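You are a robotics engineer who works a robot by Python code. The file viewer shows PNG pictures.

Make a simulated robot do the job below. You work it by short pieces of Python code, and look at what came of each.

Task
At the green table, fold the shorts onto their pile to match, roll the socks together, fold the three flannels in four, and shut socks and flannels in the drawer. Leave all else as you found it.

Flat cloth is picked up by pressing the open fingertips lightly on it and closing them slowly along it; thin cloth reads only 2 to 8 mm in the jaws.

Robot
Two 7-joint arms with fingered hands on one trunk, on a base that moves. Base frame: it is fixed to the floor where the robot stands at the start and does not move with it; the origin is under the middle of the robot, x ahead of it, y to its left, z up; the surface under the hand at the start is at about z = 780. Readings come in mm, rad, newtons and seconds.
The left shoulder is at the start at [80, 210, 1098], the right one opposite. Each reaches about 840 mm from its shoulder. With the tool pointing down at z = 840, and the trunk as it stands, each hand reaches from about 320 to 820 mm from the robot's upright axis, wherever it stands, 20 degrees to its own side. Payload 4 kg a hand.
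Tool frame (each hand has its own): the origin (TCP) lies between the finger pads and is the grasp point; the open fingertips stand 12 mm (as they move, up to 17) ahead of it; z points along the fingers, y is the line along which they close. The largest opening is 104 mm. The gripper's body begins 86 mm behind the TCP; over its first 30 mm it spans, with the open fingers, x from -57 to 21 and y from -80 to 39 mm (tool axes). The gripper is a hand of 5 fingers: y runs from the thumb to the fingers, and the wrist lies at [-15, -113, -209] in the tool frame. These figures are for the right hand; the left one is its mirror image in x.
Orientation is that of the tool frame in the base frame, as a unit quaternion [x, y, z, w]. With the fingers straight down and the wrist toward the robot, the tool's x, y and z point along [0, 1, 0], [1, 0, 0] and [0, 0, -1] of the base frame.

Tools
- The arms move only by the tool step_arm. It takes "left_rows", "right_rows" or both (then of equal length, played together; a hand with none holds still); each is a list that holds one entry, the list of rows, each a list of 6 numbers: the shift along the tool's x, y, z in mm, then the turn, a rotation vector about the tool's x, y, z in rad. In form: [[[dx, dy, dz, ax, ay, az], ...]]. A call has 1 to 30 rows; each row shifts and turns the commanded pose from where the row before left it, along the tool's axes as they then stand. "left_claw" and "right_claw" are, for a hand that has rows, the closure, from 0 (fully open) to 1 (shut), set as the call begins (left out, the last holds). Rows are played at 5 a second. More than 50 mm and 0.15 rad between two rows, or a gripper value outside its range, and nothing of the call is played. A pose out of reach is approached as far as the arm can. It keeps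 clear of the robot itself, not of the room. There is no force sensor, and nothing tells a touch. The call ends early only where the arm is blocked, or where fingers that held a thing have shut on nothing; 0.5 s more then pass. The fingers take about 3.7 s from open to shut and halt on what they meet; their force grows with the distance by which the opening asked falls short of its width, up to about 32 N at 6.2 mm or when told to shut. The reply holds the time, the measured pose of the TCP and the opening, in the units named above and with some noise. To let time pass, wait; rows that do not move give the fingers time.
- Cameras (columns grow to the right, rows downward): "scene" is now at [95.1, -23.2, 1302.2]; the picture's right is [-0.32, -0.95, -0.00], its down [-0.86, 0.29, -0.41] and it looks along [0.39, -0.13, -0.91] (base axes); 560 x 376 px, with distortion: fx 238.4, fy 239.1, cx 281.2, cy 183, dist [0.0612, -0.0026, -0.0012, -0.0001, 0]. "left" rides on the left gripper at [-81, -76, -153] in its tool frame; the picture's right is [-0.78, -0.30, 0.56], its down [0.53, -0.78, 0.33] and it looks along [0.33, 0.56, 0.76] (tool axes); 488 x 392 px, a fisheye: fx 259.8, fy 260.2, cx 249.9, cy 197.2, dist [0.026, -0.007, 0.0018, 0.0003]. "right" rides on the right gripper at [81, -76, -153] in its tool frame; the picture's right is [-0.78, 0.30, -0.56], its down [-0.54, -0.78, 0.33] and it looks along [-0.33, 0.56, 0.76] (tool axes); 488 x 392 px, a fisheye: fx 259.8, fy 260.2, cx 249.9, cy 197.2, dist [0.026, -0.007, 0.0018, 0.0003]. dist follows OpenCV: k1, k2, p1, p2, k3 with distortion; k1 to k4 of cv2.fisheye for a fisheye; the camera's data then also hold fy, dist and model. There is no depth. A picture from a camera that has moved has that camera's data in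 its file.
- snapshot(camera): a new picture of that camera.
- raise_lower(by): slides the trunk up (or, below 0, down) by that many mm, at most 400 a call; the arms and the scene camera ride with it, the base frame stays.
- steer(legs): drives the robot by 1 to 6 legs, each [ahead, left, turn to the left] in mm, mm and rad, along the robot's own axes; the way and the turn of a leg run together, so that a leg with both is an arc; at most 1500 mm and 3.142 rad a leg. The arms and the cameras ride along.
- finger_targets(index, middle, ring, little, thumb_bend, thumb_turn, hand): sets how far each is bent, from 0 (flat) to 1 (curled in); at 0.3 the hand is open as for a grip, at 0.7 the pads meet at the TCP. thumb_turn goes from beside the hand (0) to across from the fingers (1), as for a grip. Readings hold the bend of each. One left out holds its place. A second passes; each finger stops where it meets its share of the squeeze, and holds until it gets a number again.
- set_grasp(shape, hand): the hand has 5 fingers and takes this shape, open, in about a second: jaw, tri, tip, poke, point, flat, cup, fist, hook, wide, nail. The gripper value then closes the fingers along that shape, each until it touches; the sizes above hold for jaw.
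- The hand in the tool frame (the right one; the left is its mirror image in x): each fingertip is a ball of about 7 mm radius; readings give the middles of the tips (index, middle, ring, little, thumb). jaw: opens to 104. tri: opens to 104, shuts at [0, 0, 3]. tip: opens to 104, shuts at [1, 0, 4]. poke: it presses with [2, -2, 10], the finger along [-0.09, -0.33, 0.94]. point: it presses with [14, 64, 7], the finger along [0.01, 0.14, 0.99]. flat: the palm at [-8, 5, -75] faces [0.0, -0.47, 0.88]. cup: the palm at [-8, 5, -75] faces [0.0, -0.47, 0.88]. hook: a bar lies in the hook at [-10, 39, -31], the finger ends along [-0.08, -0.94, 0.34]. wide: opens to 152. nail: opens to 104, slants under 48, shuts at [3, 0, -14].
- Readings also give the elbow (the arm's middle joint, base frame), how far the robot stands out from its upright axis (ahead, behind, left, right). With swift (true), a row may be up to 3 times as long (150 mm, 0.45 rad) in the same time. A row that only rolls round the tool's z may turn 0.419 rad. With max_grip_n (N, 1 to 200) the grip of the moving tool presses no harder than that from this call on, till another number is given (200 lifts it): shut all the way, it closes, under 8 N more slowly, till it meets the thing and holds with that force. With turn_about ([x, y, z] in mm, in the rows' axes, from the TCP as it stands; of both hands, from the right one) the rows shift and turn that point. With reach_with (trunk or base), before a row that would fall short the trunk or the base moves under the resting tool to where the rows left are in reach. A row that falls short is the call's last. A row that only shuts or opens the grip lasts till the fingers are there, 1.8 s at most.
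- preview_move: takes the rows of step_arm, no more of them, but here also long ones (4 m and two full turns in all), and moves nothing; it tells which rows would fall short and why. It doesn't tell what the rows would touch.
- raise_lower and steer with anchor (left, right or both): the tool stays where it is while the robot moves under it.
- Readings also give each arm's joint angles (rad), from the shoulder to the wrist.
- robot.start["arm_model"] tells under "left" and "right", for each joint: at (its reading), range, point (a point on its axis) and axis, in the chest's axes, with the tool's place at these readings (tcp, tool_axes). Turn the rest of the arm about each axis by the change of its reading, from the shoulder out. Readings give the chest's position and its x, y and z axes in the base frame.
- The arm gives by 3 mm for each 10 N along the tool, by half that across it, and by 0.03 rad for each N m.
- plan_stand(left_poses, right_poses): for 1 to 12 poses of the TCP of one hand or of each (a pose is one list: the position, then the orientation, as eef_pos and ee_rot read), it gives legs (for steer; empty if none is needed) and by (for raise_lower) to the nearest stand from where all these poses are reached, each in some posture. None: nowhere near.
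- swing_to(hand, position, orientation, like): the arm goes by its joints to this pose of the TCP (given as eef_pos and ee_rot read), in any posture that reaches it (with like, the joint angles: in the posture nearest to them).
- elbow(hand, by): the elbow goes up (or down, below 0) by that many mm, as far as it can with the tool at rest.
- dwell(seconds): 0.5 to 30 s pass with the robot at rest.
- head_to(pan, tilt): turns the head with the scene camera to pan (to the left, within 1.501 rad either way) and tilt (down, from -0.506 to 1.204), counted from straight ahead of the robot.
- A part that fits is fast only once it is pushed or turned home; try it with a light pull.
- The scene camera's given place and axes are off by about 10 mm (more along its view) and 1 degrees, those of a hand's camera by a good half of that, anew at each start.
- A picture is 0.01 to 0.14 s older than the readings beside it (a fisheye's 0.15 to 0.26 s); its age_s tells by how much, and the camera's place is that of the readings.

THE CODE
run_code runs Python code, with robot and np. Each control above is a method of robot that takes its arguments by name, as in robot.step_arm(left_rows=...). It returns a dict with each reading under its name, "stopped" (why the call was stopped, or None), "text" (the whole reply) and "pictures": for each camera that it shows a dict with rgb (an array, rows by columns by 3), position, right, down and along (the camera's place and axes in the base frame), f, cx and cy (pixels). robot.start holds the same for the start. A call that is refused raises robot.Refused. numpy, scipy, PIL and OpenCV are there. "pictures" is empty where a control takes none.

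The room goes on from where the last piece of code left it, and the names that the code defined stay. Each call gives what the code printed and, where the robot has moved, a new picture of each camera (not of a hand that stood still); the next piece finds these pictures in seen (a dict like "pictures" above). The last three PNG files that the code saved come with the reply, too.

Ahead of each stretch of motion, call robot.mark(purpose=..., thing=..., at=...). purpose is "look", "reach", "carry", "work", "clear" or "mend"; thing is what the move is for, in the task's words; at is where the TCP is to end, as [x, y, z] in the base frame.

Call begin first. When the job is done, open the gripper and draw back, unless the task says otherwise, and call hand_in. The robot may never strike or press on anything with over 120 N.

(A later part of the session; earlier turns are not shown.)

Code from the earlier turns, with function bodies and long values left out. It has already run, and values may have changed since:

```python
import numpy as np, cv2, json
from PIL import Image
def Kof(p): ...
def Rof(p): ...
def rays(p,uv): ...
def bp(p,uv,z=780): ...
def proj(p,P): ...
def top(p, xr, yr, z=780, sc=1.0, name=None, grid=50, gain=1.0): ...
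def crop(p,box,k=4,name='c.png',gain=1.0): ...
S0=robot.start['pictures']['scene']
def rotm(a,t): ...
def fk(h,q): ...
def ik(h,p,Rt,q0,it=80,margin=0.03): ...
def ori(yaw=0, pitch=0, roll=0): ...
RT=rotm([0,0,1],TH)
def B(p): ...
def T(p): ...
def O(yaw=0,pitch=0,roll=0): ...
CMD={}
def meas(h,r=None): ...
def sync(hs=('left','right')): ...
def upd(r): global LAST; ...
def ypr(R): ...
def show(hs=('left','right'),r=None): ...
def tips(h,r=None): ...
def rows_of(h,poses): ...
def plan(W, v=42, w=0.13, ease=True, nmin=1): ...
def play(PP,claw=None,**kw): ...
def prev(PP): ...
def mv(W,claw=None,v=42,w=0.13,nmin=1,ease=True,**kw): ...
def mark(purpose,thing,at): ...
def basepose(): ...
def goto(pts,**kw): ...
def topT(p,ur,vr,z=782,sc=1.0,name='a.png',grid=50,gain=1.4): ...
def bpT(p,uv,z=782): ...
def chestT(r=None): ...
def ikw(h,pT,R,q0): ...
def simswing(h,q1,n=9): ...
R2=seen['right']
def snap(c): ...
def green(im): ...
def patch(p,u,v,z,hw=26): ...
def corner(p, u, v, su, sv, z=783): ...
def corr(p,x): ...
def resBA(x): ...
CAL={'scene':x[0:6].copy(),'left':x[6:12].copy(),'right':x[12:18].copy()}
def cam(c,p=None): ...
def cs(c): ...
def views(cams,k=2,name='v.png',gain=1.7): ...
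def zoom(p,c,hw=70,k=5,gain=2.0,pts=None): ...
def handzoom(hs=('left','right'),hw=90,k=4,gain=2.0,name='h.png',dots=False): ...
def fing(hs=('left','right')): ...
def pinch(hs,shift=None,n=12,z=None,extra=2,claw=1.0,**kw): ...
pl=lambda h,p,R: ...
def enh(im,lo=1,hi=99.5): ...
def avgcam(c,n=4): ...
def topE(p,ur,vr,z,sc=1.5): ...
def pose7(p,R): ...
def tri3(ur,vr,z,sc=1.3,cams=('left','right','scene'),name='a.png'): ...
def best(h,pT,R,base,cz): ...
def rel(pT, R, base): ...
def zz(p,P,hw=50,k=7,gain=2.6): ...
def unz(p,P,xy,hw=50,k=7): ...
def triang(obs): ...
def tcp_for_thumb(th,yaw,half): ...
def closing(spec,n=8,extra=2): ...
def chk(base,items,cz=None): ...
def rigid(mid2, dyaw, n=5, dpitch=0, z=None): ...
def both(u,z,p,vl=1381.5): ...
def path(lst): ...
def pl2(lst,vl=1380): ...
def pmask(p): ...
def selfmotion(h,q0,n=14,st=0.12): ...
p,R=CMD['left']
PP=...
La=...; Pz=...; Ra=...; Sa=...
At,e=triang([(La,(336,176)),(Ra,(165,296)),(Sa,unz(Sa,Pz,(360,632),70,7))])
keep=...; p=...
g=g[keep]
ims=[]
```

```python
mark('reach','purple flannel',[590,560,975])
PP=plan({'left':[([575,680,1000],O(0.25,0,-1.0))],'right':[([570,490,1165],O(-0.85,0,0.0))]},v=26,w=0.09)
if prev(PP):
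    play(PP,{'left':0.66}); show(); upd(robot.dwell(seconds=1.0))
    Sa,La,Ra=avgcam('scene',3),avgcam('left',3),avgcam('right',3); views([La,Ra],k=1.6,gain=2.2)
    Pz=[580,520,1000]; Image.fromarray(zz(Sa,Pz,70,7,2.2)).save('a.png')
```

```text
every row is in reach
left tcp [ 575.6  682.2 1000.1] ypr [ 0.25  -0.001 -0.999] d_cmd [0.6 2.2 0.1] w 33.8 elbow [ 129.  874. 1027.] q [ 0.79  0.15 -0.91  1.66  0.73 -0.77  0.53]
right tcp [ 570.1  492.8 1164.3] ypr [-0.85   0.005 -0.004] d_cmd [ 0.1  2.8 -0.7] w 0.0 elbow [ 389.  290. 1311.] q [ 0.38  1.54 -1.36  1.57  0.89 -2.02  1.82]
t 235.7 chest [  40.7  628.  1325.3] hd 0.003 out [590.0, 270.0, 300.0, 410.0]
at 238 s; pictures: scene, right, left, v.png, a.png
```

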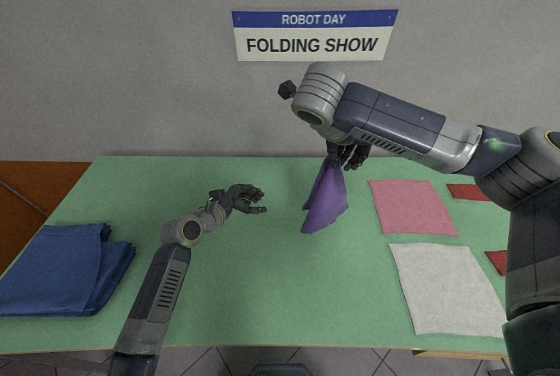

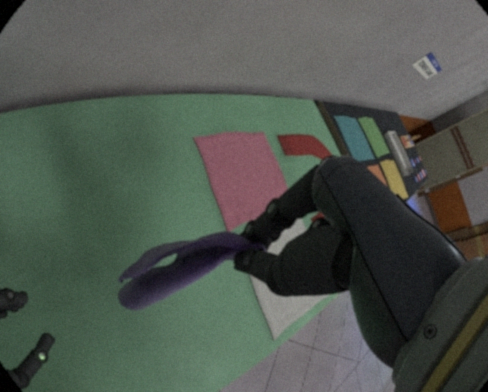

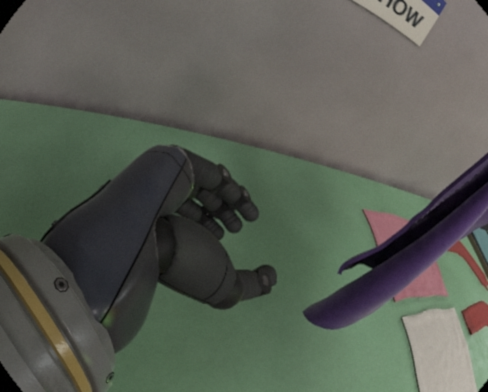

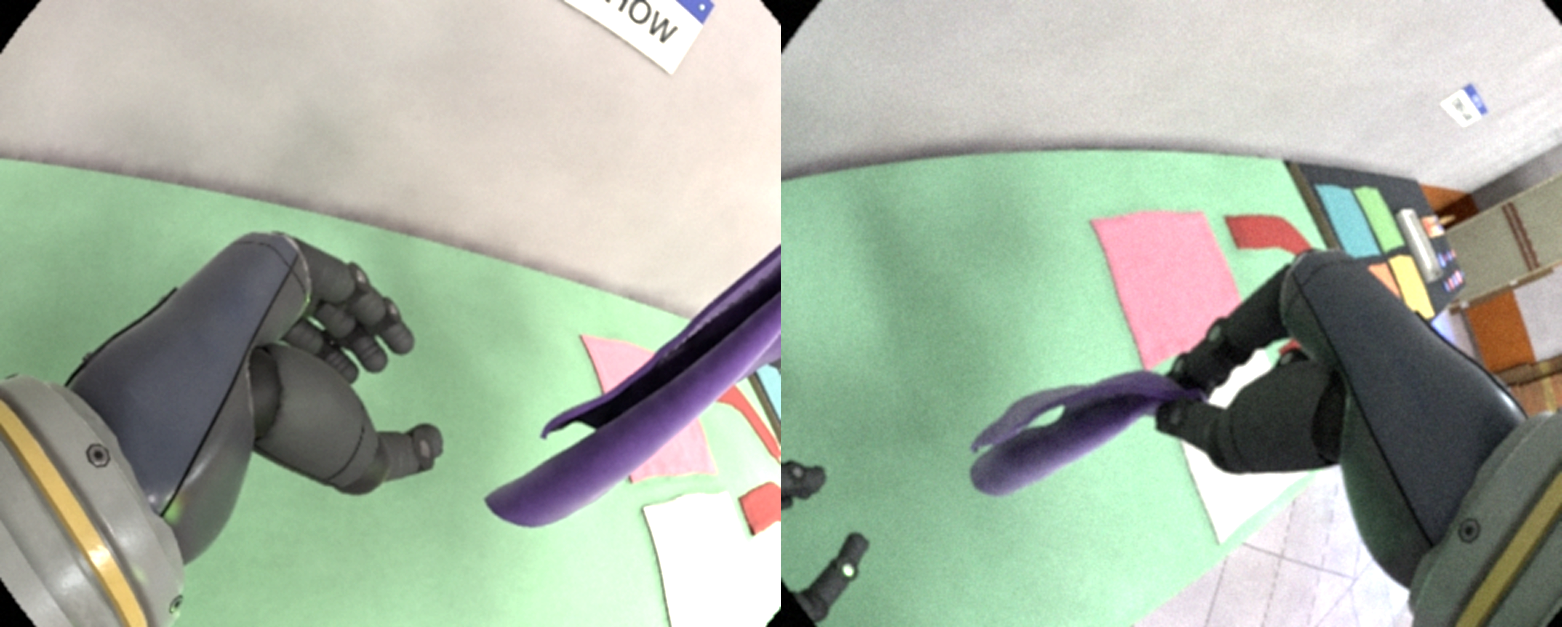

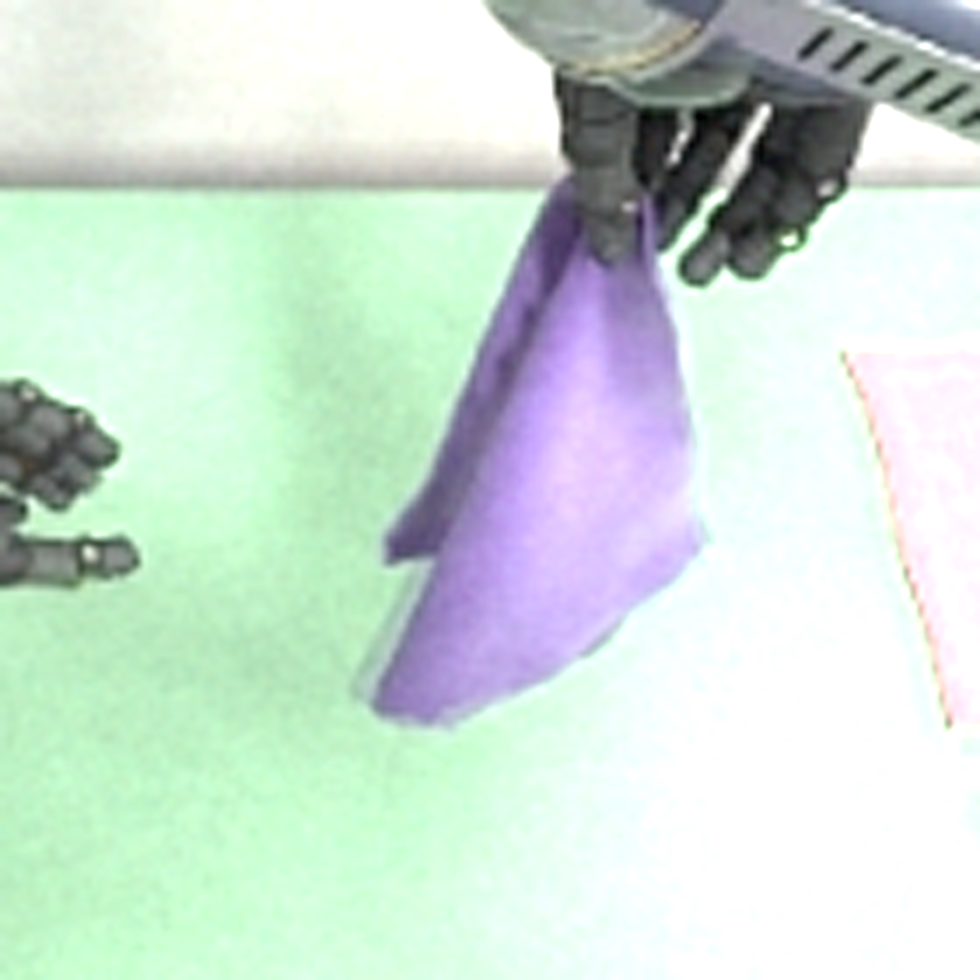

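```python
Sa,La,Ra=cam('scene'),cam('left'),cam('right')
def hull(cams,ur,vr,zs,thr=0.035,sc=3):
    ims=[]
    for z in zs:
        U,V=np.meshgrid(np.arange(ur[1],ur[0],-1/sc),np.arange(vr[1],vr[0],-1/sc),indexing='ij'); g=np.c_[U.ravel(),V.ravel(),np.full(U.size,z)]@RT.T
        im=np.zeros(U.shape+(3,),np.uint8)
        for i,p in enumerate(cams):
            f=cv2.GaussianBlur(p['rgb'].astype(np.float32),(0,0),0.6)+2; m=((f[...,2]-f[...,1])/f.sum(-1)).astype(np.float32)
            uv=proj(p,g).astype(np.float32); im[...,i]=(cv2.remap(m,uv[:,0].reshape(U.shape),uv[:,1].reshape(U.shape),cv2.INTER_LINEAR)>thr)*90
        im[im.min(-1)>0]=255
        for u in range(int(np.ceil(ur[0]/25))*25,ur[1],25):
            for v in range(int(np.ceil(vr[0]/25))*25,vr[1],25): cv2.putText(im,f'.{u},{v}',(int((vr[1]-v)*sc)-2,int((ur[1]-u)*sc)),0,0.3,(255,140,0),1)
        cv2.putText(im,str(z),(5,15),0,0.6,(255,255,0),1); ims.append(im)
    return ims
ims=hull((La,Ra,Sa),(520,650),(470,610),(945,960,975,990,1005,1020))
Image.fromarray(np.vstack([np.hstack(ims[:3]),np.hstack(ims[3:])])).save('a.png')
Image.fromarray(np.hstack([zoom(La,(365,270),60,5,2.6),zoom(Ra,(160,275),60,5,2.8),zz(Sa,Pz,60,5,2.2)])).save('b.png')
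```

```text
at 238 s; pictures: a.png, b.png
```

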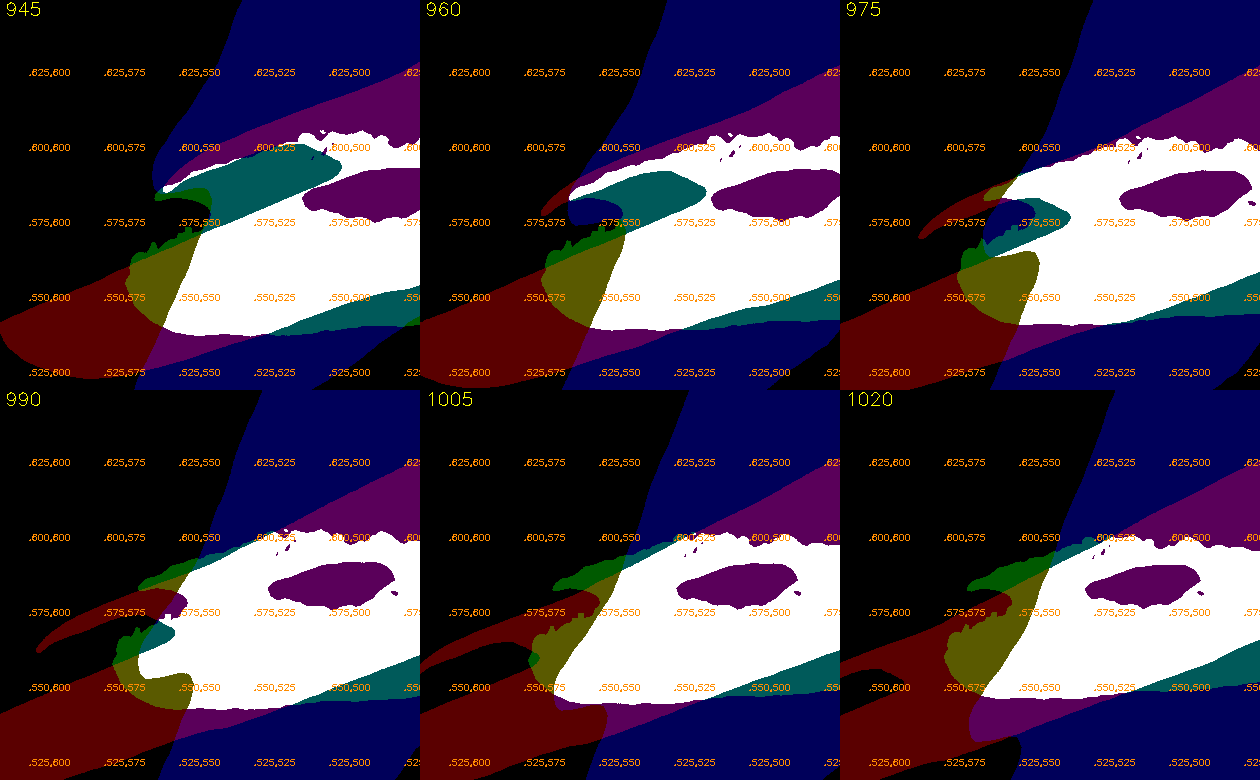

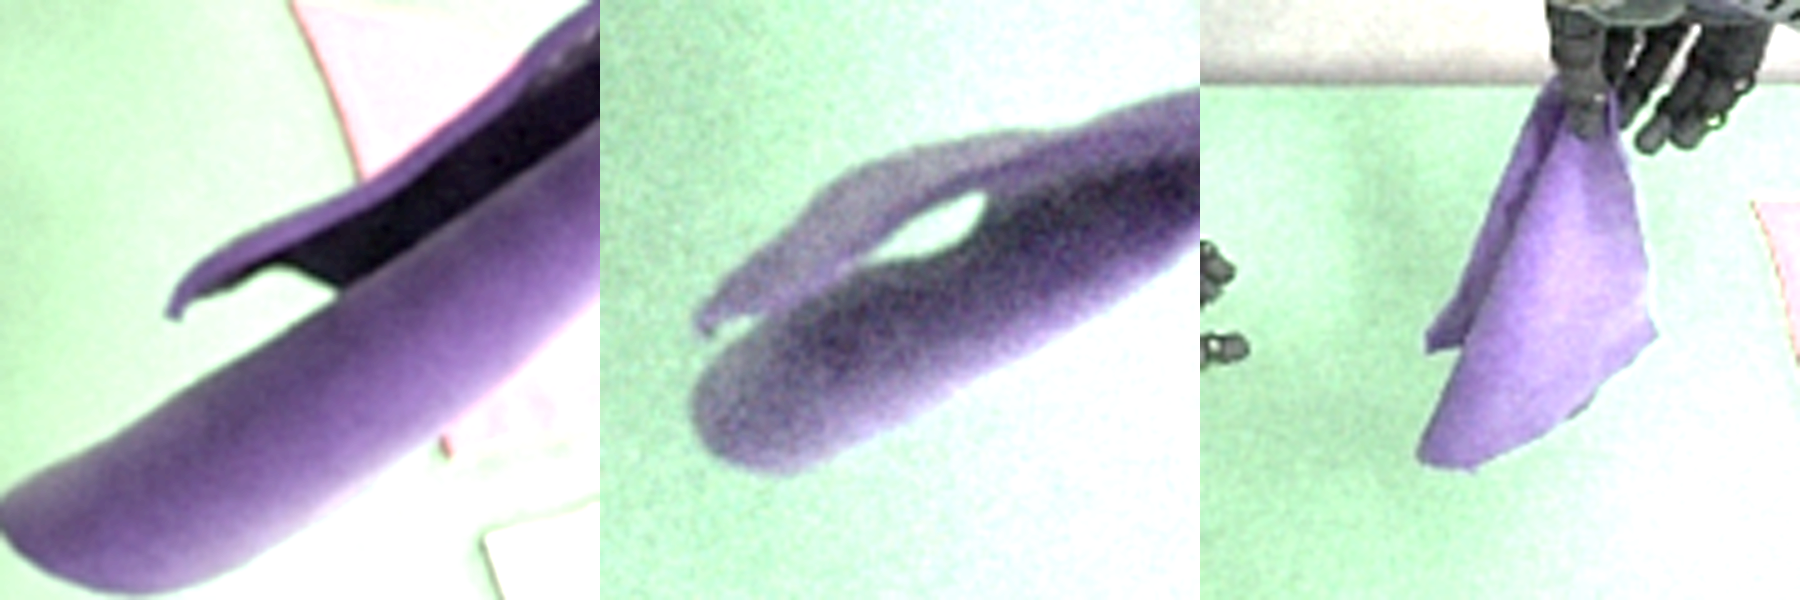

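```python
Rg=O(0.12,0,-1.1); th=np.array([584,533,972.]); off=T(Rg@np.array([0,-24,3.])); tgt=th-off+[0,-2,0]; dirn=np.array([0.38,-0.92,0])
PP=plan({'left':[(tgt-60*dirn,Rg),(tgt-30*dirn,Rg),(tgt,Rg)]},v=13,w=0.06)
if prev(PP):
    mark('reach','purple flannel',tgt)
    play(PP); show(['left']); print(np.round(tips('left')))
    Sa,La,Ra=cam('scene'),cam('left'),cam('right')
    Image.fromarray(np.hstack([zoom(La,(260,250),60,4,2.6),zoom(Ra,(140,275),60,4,2.8),zz(Sa,Pz,60,4,2.2)])).save('b.png')
```

```text
every row is in reach
left tcp [607.4 538.  973.6] ypr [ 1.180e-01 -1.000e-03 -1.101e+00] d_cmd [-0.1  1.4  0.2] w 33.8 elbow [ 220.  886. 1048.] q [ 0.29  0.43 -0.92  1.27  0.79 -0.38  0.78]
t 241.1 chest [  41.2  627.5 1326. ] hd 0.003 out [630.0, 270.0, 330.0, 410.0]
[[633. 535. 977.]
 [631. 542. 963.]
 [632. 553. 949.]
 [631. 571. 942.]
 [581. 532. 973.]]
at 243 s; pictures: scene, left, b.png
```

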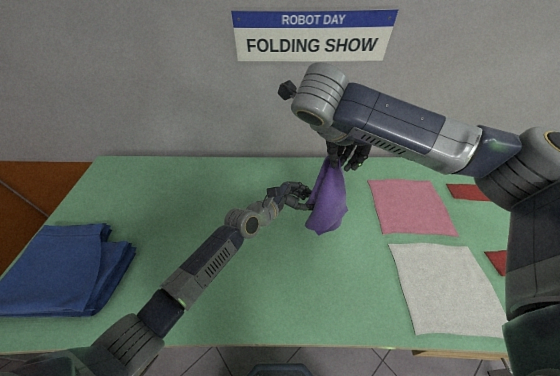

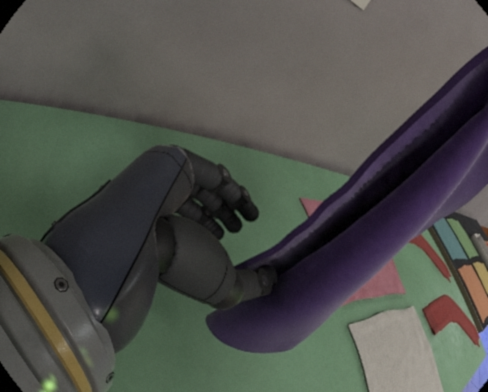

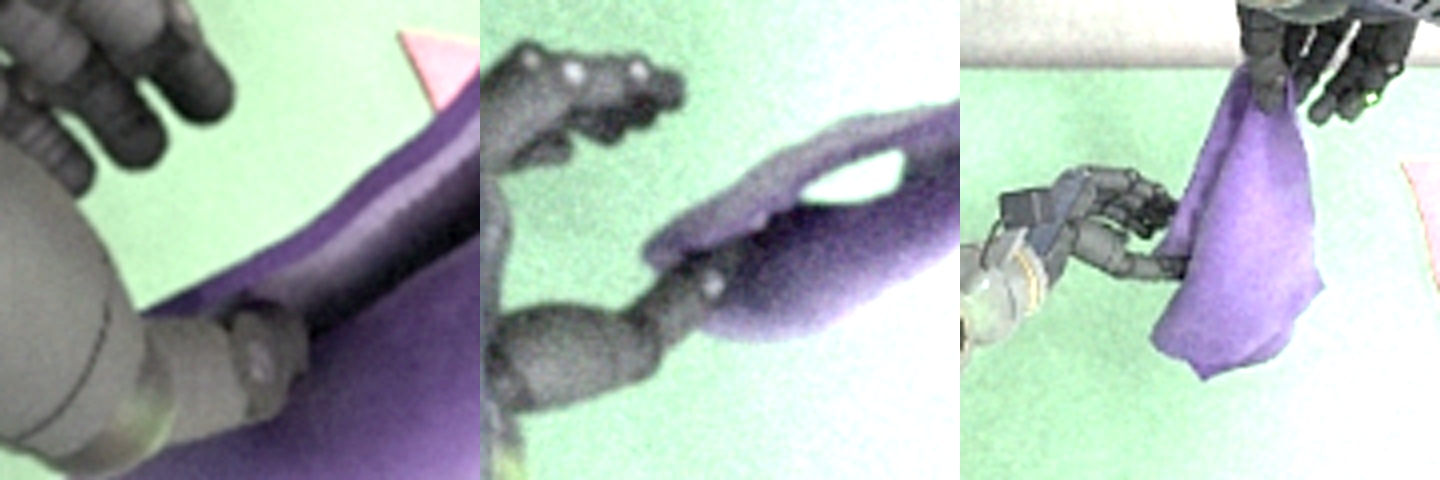

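```python
mark('work','purple flannel',[590,660,1100])
p,R=CMD['left']; play({'left':[(p-R[:,1]*min(10,(i+1)*1.8)+R[:,2]*min(3,i),R) for i in range(8)]},{'left':1}); fing(['left'])
WL=[([600,580,985],O(0.1,0,-0.95)),([600,635,1025],O(0.05,0,-0.7)),([600,660,1070],O(0,0,-0.45)),([600,665,1095],O(-0.05,0,-0.35))]
WR=[([580,485,1155],O(-0.6,0,0.1)),([592,475,1135],O(-0.3,0,0.2)),([600,465,1110],O(-0.05,0,0.3)),([600,462,1095],O(0.05,0,0.35))]
print([round(np.linalg.norm(np.array(a[0])-b[0])) for a,b in zip(WL,WR)])
PP=plan({'left':WL,'right':WR},v=20,w=0.1)
if prev(PP):
    play(PP); show()
    Sa,La,Ra=cam('scene'),cam('left'),cam('right'); views([La,Ra],k=1.6,gain=2.2)
    Pz=[600,565,980]; Image.fromarray(zz(Sa,Pz,80,6,2.2)).save('a.png')
```

```text
left bend [0.68, 0.71, 0.72, 0.72, 0.7, 1.0] tips(tool) [[-7.2, 4.8, 5.5], [12.6, 1.4, 3.5], [-0.6, -5.8, 3.8]] tipz [976.2 959.5 948.5 971.1]
[196, 194, 199, 203]
every row is in reach
left tcp [ 599.7  666.4 1095.1] ypr [-0.05  -0.005 -0.354] d_cmd [-0.3  1.4  0.1] w 0.0 elbow [ 314.  942. 1125.] q [ 0.41  0.87 -0.92  1.63  0.6  -1.4   0.79]
right tcp [ 599.8  464.6 1094.9] ypr [0.048 0.005 0.347] d_cmd [-0.2  2.6 -0.1] w 0.0 elbow [ 268.  172. 1243.] q [ 0.96  1.3  -1.46  1.67  1.13 -1.    0.8 ]
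t 249.4 chest [  41.1  627.3 1326.4] hd 0.003 out [610.0, 270.0, 380.0, 530.0]
at 251 s; pictures: scene, right, left, v.png, a.png
```

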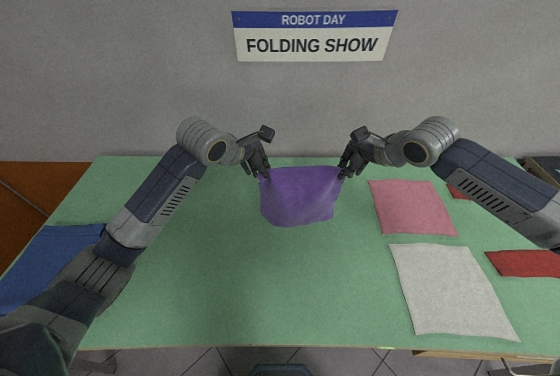

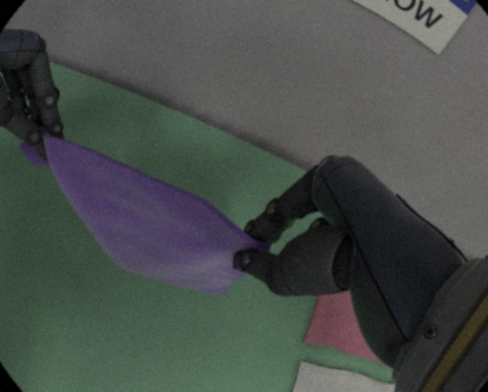

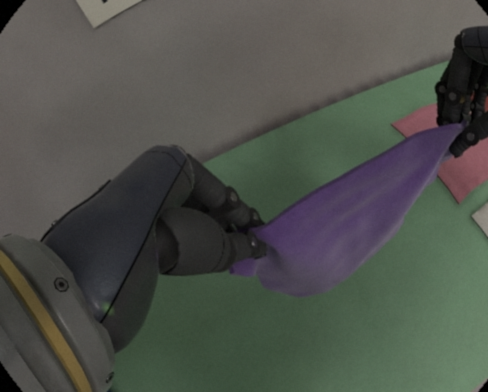

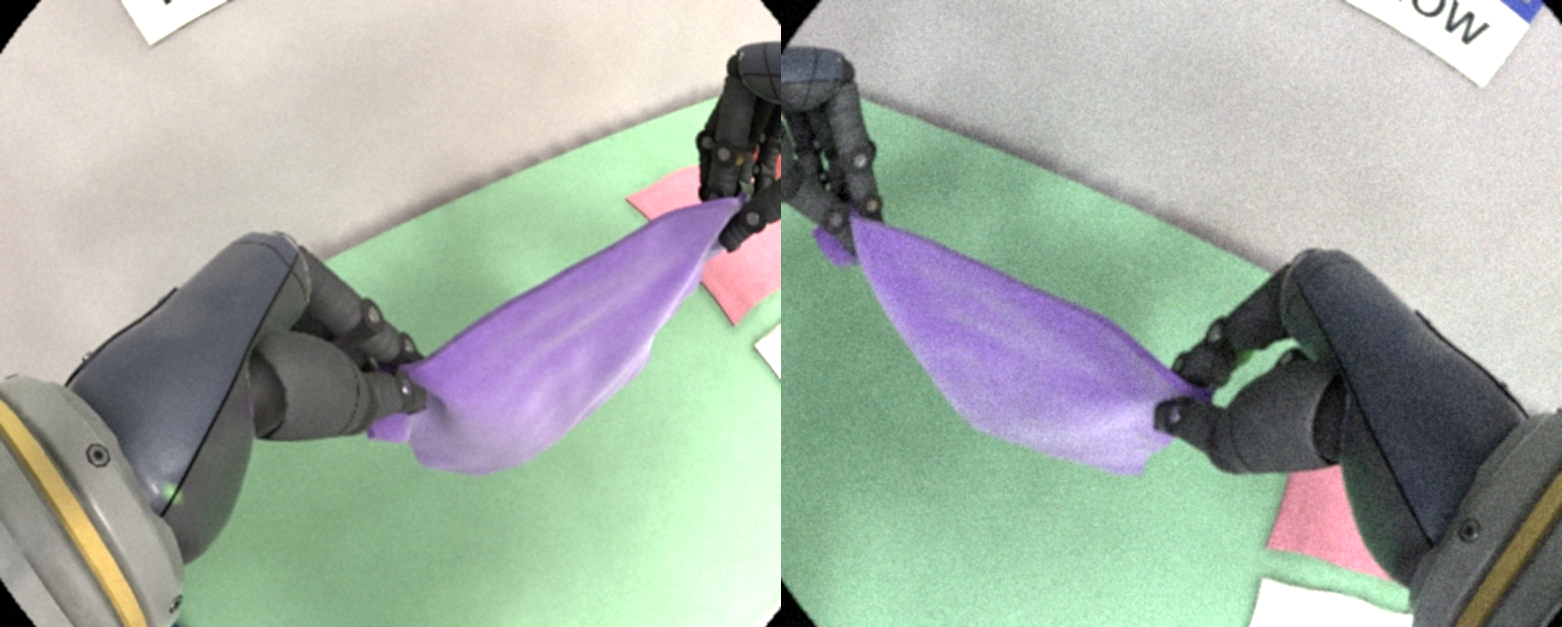

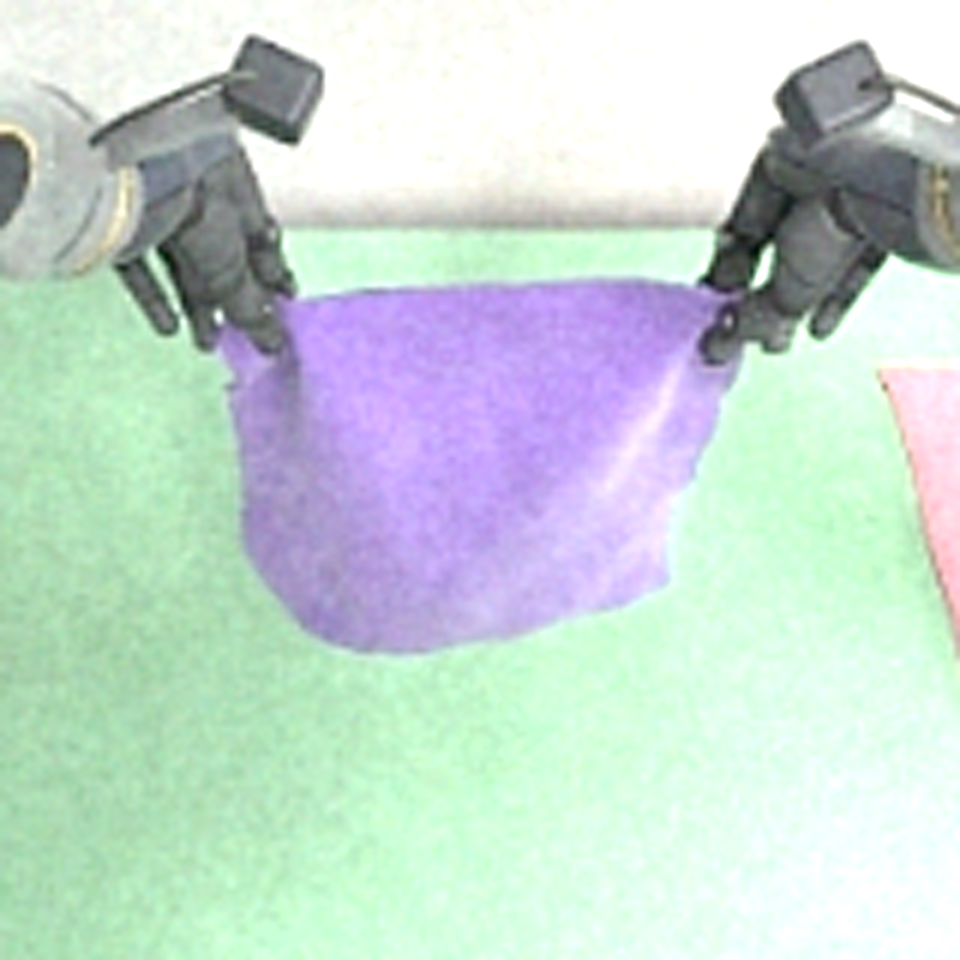

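```python
mark('carry','purple flannel',[420,462,806])
def two(u,z,p,ro,half=104,vc=565): return {'left':([u,vc+half,z],O(-0.05,p,-ro)),'right':([u,vc-half,z],O(0.05,p,ro))}
def path2(lst,**k): return {h:[two(*a,**k)[h] for a in lst] for h in ('left','right')}
play(plan(path2([(690,1098,0.05,0.3)]),v=22))
upd(robot.raise_lower(by=-75)); sync(); show()
PP=plan(path2([(660,1000,0.1,0.3),(590,950,0.2,0.25),(510,885,0.3,0.2),(445,830,0.4,0.15),(415,808,0.45,0.12)]),v=20)
if prev(PP):
    play(PP); show()
    Sa,La,Ra=cam('scene'),cam('left'),cam('right'); views([La,Ra],k=1.6,gain=2.2)
    topT(Sa,(300,750),(350,800),z=784,sc=1.8,gain=1.8)
```

```text
left tcp [ 689.3  670.6 1023.6] ypr [-0.051  0.051 -0.305] d_cmd [0. 0. 0.] w 0.0 elbow [ 353.  927. 1090.] q [ 0.29  1.04 -0.88  1.27  0.64 -1.22  0.67]
right tcp [ 689.7  463.7 1023.1] ypr [0.051 0.049 0.293] d_cmd [0. 0. 0.] w 0.0 elbow [ 324.  209. 1185.] q [ 0.73  1.35 -1.42  1.31  1.18 -0.92  0.64]
t 255.4 chest [  41.4  627.4 1252.3] hd 0.003 out [700.0, 270.0, 370.0, 490.0]
every row is in reach
left tcp [414.7 669.2 807.5] ypr [-0.047  0.444 -0.12 ] d_cmd [-0.3  0.2 -0.5] w 0.0 elbow [ -61.  776. 1017.] q [ 0.4  -0.62 -0.6   1.78 -0.68 -0.18  0.48]
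right tcp [414.2 462.3 807.5] ypr [0.044 0.448 0.124] d_cmd [-0.8  1.3 -0.5] w 0.0 elbow [ -65.  457. 1015.] q [ 0.22 -0.6  -0.07  1.87  0.95 -0.33 -0.99]
t 263.0 chest [  37.8  627.6 1251. ] hd 0.003 out [410.0, 270.0, 290.0, 290.0]
at 263 s; pictures: scene, right, left, v.png, a.png
```

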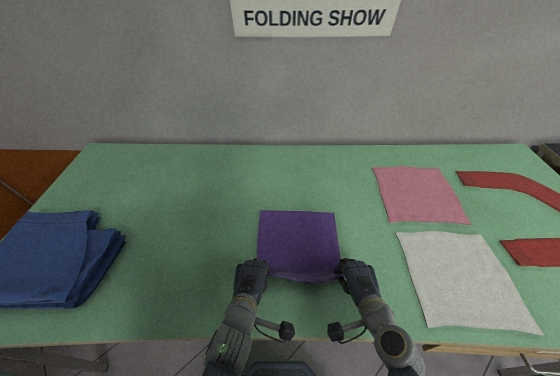

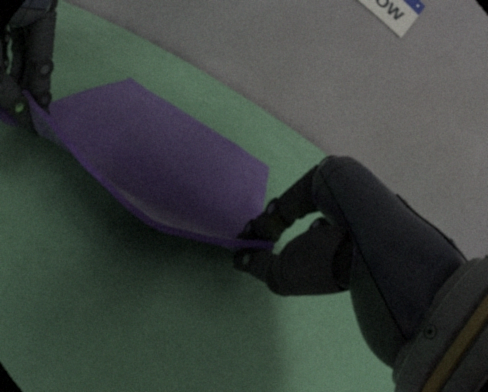

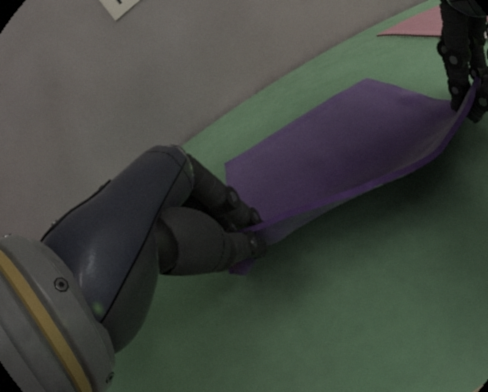

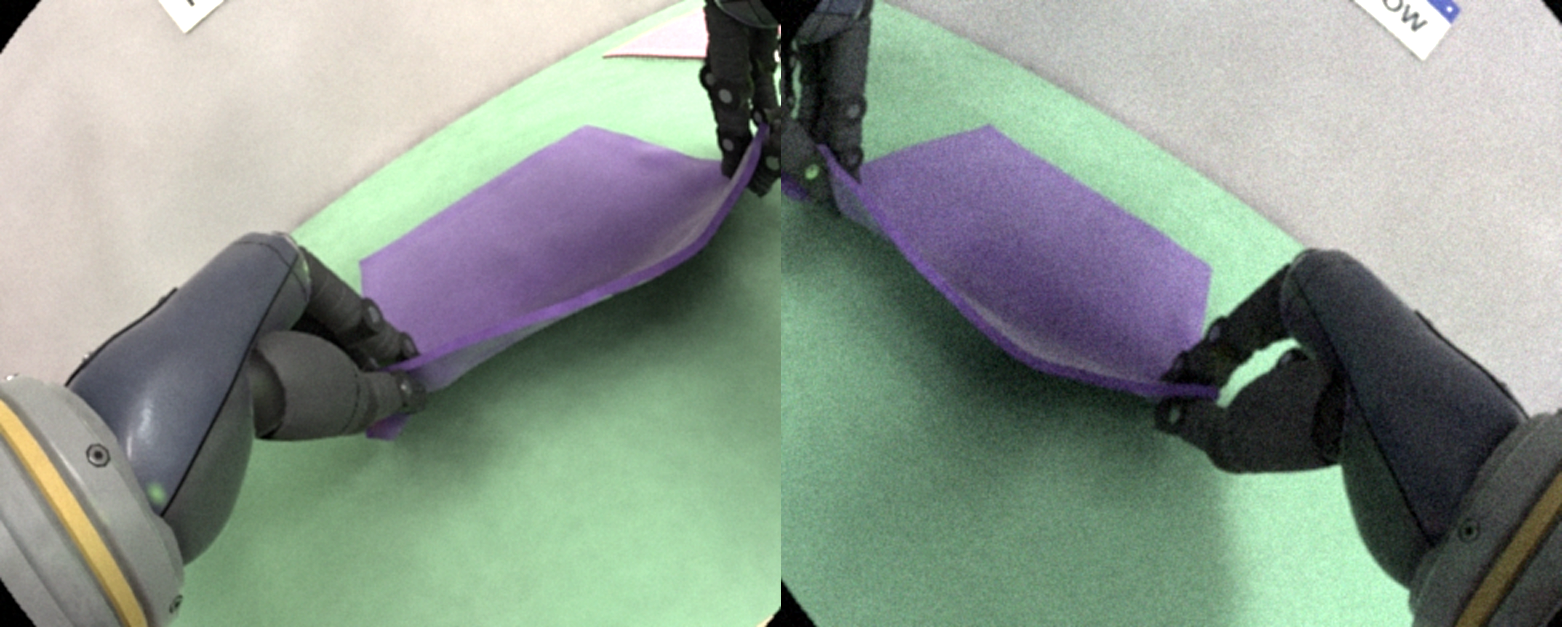

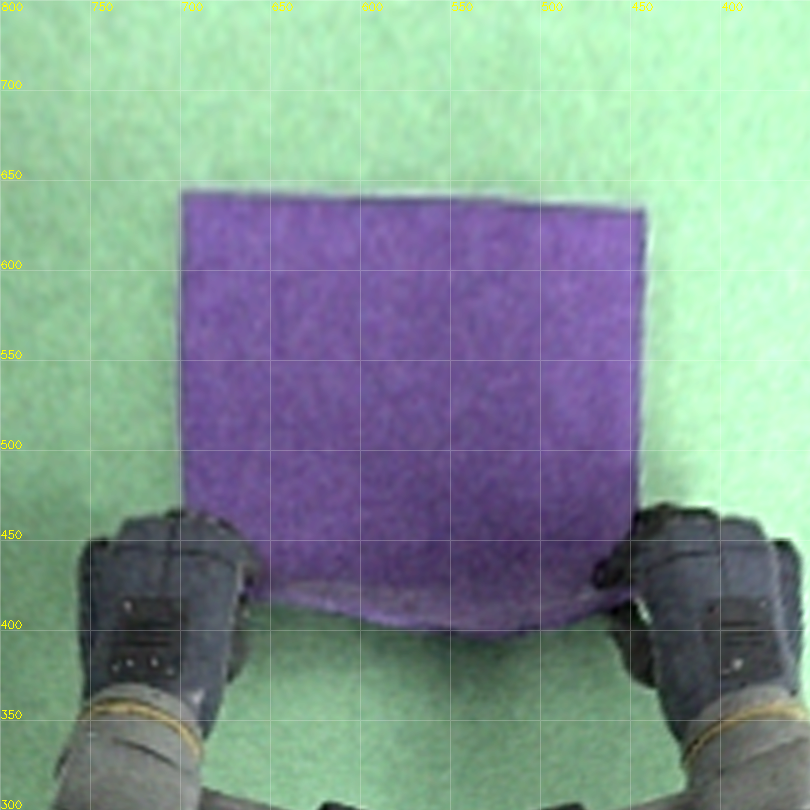

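```python
mark('clear','purple flannel',[420,462,880])
lst=[(414,808,.45,.12),(412,810,.45,.12),(409,812,.45,.12),(405,814,.44,.12),(400,816,.43,.12),(395,818,.42,.12),(391,822,.40,.12),(389,832,.36,.11),(392,850,.28,.1),(402,872,.18,.08),(420,890,.08,.05),(435,898,.02,.03)]
PP={h:[(B(two(*a)[h][0]),two(*a)[h][1]) for a in lst] for h in ('left','right')}
if prev(PP):
    play(PP,{'left':0.55,'right':0.55}); show()
    Sa=cam('scene'); topT(Sa,(300,750),(350,800),z=784,sc=1.8,gain=1.8)
```

```text
every row is in reach
left tcp [436.9 669.6 896.8] ypr [-0.049  0.017 -0.026] d_cmd [ 1.9  0.6 -1.2] w 47.6 elbow [123. 864. 952.] q [ 0.56  0.09 -1.23  2.01 -0.28 -1.48  0.59]
right tcp [437.2 461.9 896.5] ypr [0.047 0.025 0.032] d_cmd [ 2.2  0.9 -1.5] w 47.3 elbow [ 54. 439. 958.] q [ 0.46 -0.16 -0.49  2.15 -0.02 -1.34 -0.04]
t 267.9 chest [  38.9  627.8 1251.1] hd 0.003 out [470.0, 270.0, 310.0, 300.0]
at 268 s; pictures: scene, right, left, a.png
```

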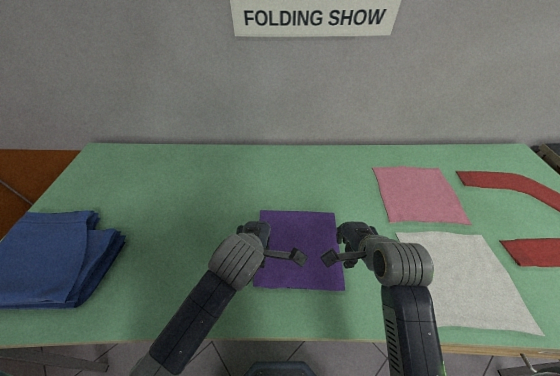

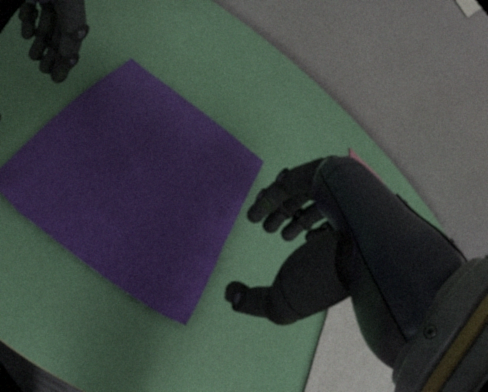

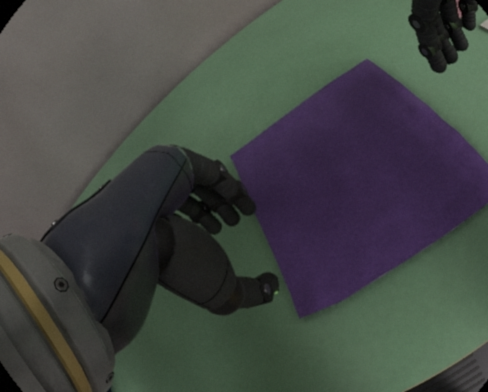

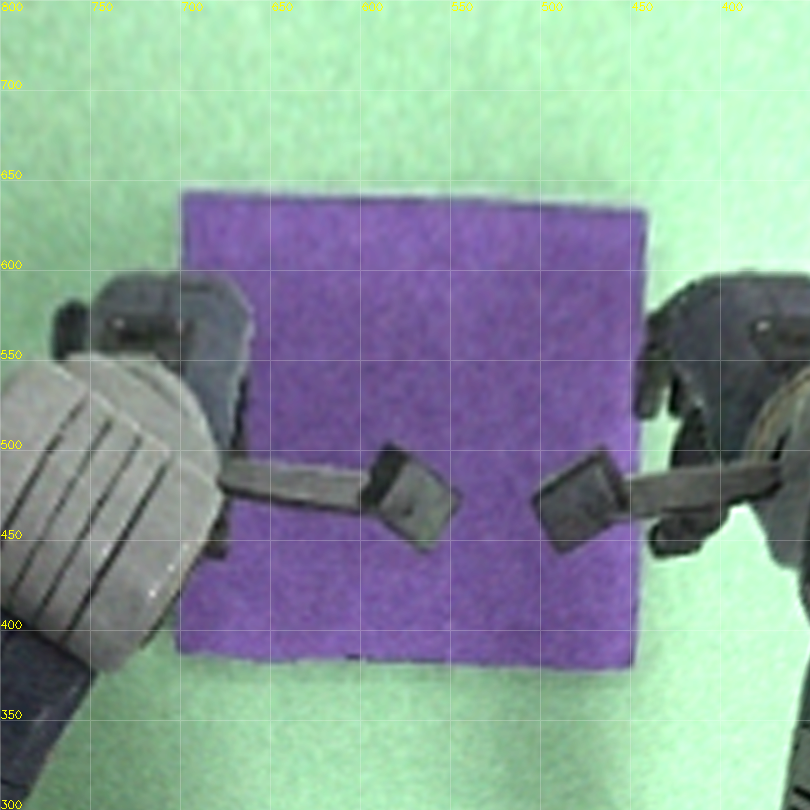

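```python
S0c=corr(S0,CAL['scene']); R2c=corr(R2,CAL['right'])
Image.fromarray(np.hstack([topT(p,(250,900),(-480,50),z=784,sc=1.3,name=None,gain=g) for p,g in ((S0c,1.5),(R2c,1.9))])).save('a.png')
it=[('left',[798,-85,795],O(-1.25,0.1)),('left',[790,-85,920],O(-1.25,0.0)),('left',[498,-75,800],O(-1.25,0.3)),('right',[615,-360,795],O(0.45,0.1)),('right',[355,-375,800],O(0.55,0.3))]
for base,cz in [((60,-70,-0.4),1150),((70,-30,-0.5),1150)]: chk(base,it,cz)
```

```text
(60, -70, -0.4)
   left [798, -85, 795] (0.37, 346, [0.48, 1.16, -0.89, 0.4, 1.5, -1.1, -1.24], [483.0, 130.0, 1019.0])
   left [790, -85, 920] (0.59, 366, [0.52, 1.33, -0.89, 0.62, 1.37, -1.33, -0.91], [499.0, 144.0, 1066.0])
   left [498, -75, 800] (0.26, 311, [1.27, 1.48, -2.3, 1.94, 1.31, -0.0, -0.16], [397.0, 333.0, 1134.0])
   right [615, -360, 795] (1.03, 313, [0.4, 0.96, -1.13, 1.06, 1.13, -0.9, -0.44], [205.0, -478.0, 971.0])
   right [355, -375, 800] (0.37, 78, [1.17, -0.04, -0.72, 1.93, 0.9, -1.64, -1.22], [38.0, -265.0, 851.0])
(70, -30, -0.5)
   left [798, -85, 795] (0.6, 344, [0.63, 1.08, -0.93, 0.63, 1.43, -1.07, -1.07], [495.0, 167.0, 998.0])
   left [790, -85, 920] (0.68, 368, [0.64, 1.27, -0.9, 0.8, 1.32, -1.33, -0.78], [518.0, 173.0, 1049.0])
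   left [498, -75, 800] (0.34, 288, [1.45, 1.29, -2.22, 2.01, 0.84, -0.21, 0.17], [397.0, 364.0, 1077.0])
   right [615, -360, 795] (0.88, 314, [0.3, 1.01, -1.09, 0.91, 1.26, -0.9, -0.61], [200.0, -441.0, 984.0])
   right [355, -375, 800] (0.37, 318, [1.5, 0.97, -1.86, 1.8, 1.66, -0.77, -0.98], [-82.0, -471.0, 986.0])
at 268 s; pictures: a.png
```

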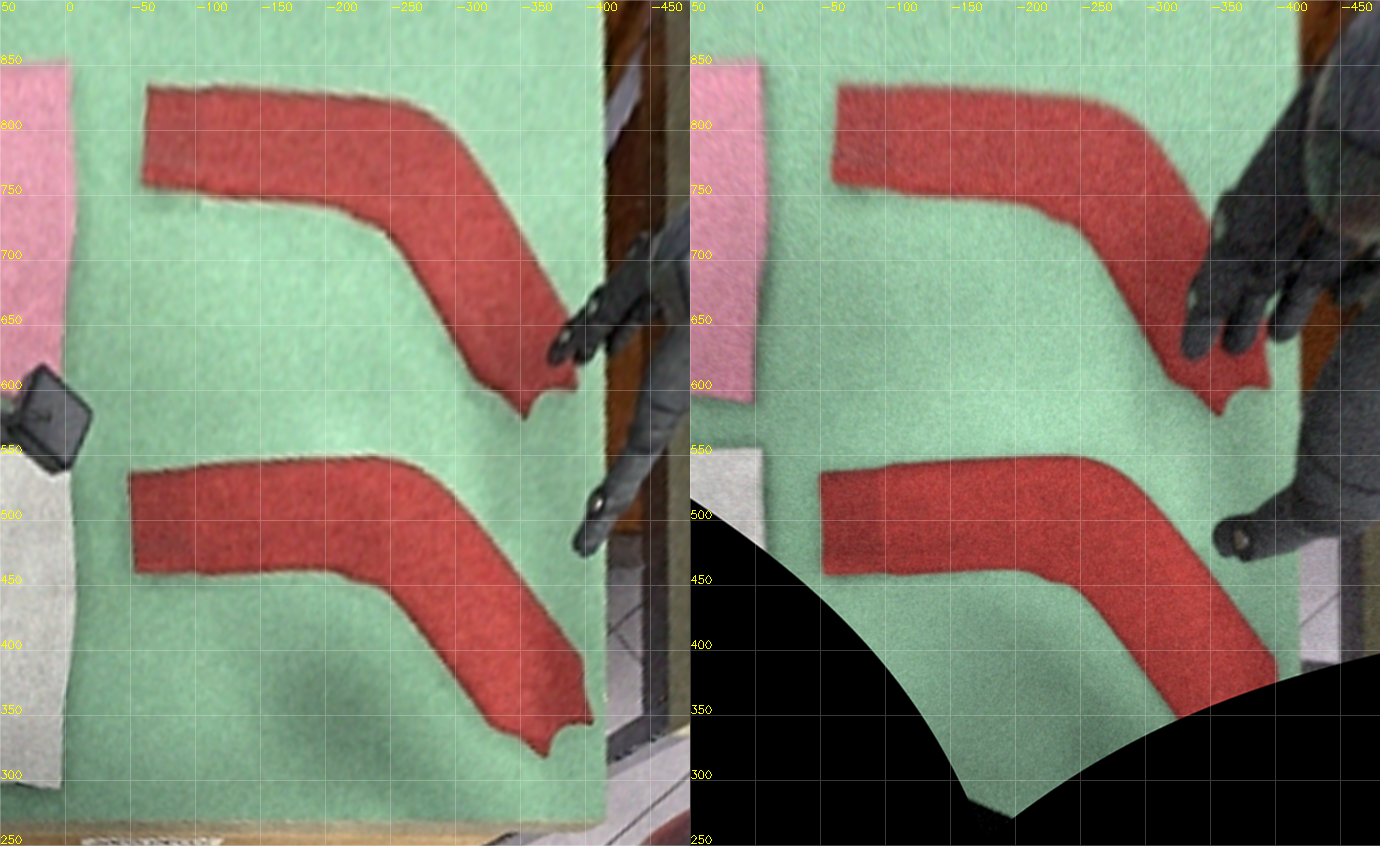

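```python
bs=(60,-55,-0.42)
yL,yR=-1.3,0.5
gL=tcp_for_thumb((790,-56),yL,29.5); gR=tcp_for_thumb((590,-373),yR,29.5); print(gL,gR)
pL,RL=rel([gL[0]-20,gL[1],960],O(yL,0.05),bs); pR,RR=rel([gR[0]-10,gR[1],960],O(yR,0.05),bs); print(pL,pR)
PP=plan({'left':[(pL,RL)],'right':[([520,430,935],O(0.3,0.0)),(pR,RR)]} if False else {'left':[((T(CMD['left'][0])+pL)/2,O(-0.45)),(pL,RL)],'right':[([540,440,930],O(0.45,0.0)),(pR,RR)]})
if prev(PP):
    mark('reach','socks',[*gR,793])
    play(PP,{'left':0.57,'right':0.57}); show()
```

```text
[797.89121544 -84.42496647] [ 615.88868558 -358.85694661]
[705.62374378 895.5384078  960.        ] [661.37446646 574.69610469 960.        ]
every row is in reach
left tcp [705.7 897.1 958.9] ypr [-0.877  0.049  0.003] d_cmd [ 0.   1.6 -1.1] w 45.0 elbow [ 338.  984. 1111.] q [ 0.53  1.13 -0.7   0.71  1.21 -1.3  -1.02]
right tcp [662.5 575.4 959.2] ypr [ 0.919  0.052 -0.001] d_cmd [ 1.1  0.7 -0.8] w 44.7 elbow [ 333.  380. 1045.] q [ 0.14  0.87 -0.45  1.12  0.76 -1.33 -0.61]
t 271.4 chest [  41.5  628.8 1251.9] hd 0.003 out [740.0, 270.0, 430.0, 310.0]
at 271 s; pictures: scene, right, left
```

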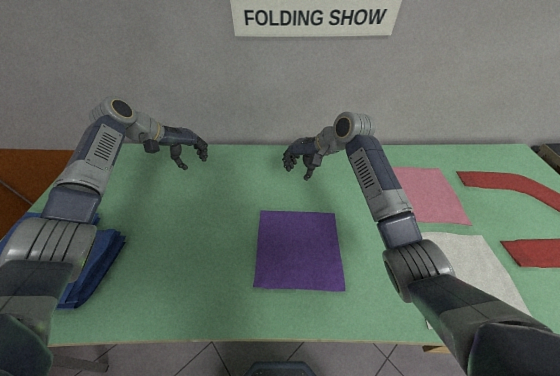

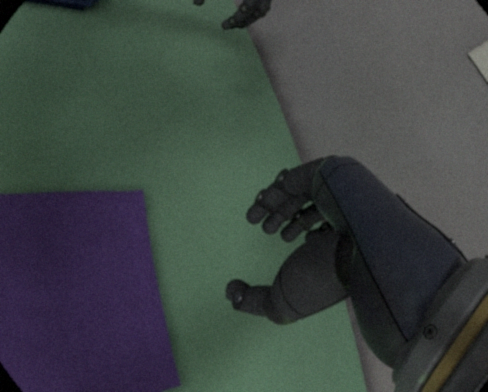

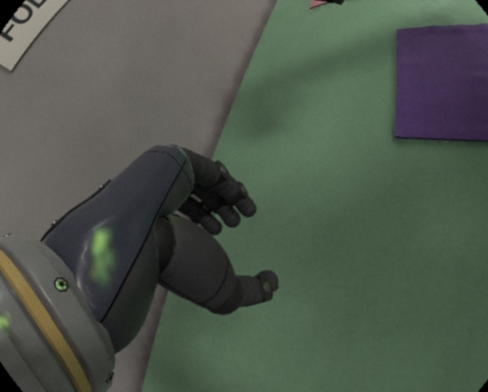

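```python
r=goto([(45,200,-0.3),bs]); show()
if not r['stopped']:
    upd(robot.raise_lower(by=-100)); sync(); upd(robot.head_to(pan=0.1,tilt=1.0)); show()
    Sa,La,Ra=avgcam('scene',2),avgcam('left',2),avgcam('right',3)
    Image.fromarray(np.hstack([topT(La,(730,880),(-160,-10),z=785,sc=4,name=None,gain=1.9,grid=25),topT(Ra,(550,700),(-430,-280),z=785,sc=4,name=None,gain=1.9,grid=25)])).save('a.png')
    Image.fromarray(np.hstack([zz(La,[795,-70,785],50,7,2.2),zz(Ra,[605,-360,785],50,7,2.6)])).save('b.png')
```

```text
left tcp [775.  -89.8 959.1] ypr [-1.302  0.049  0.004] d_cmd [0. 0. 0.] w 45.0 elbow [ 477.  142. 1111.] q [ 0.53  1.13 -0.7   0.7   1.21 -1.3  -1.02]
right tcp [ 602.5 -364.6  959.3] ypr [ 0.493  0.052 -0.002] d_cmd [0. 0. 0.] w 44.7 elbow [ 222. -406. 1045.] q [ 0.14  0.87 -0.45  1.12  0.76 -1.34 -0.61]
t 276.1 chest [  59.2  -59.3 1251.9] hd -0.423 out [740.0, 270.0, 430.0, 310.0]
left tcp [775.1 -89.2 859. ] ypr [-1.302  0.048  0.002] d_cmd [ 0.6  0.2 -0.7] w 45.0 elbow [ 477.  142. 1012.] q [ 0.53  1.13 -0.7   0.7   1.21 -1.3  -1.02]
right tcp [ 602.8 -364.2  859.5] ypr [ 0.493  0.052 -0.002] d_cmd [ 0.1 -0.1 -0.9] w 44.7 elbow [ 222. -406.  945.] q [ 0.14  0.87 -0.45  1.12  0.76 -1.33 -0.61]
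t 279.0 chest [  58.9  -59.1 1152. ] hd -0.423 out [740.0, 270.0, 430.0, 310.0]
at 279 s; pictures: scene, right, left, a.png, b.png
```

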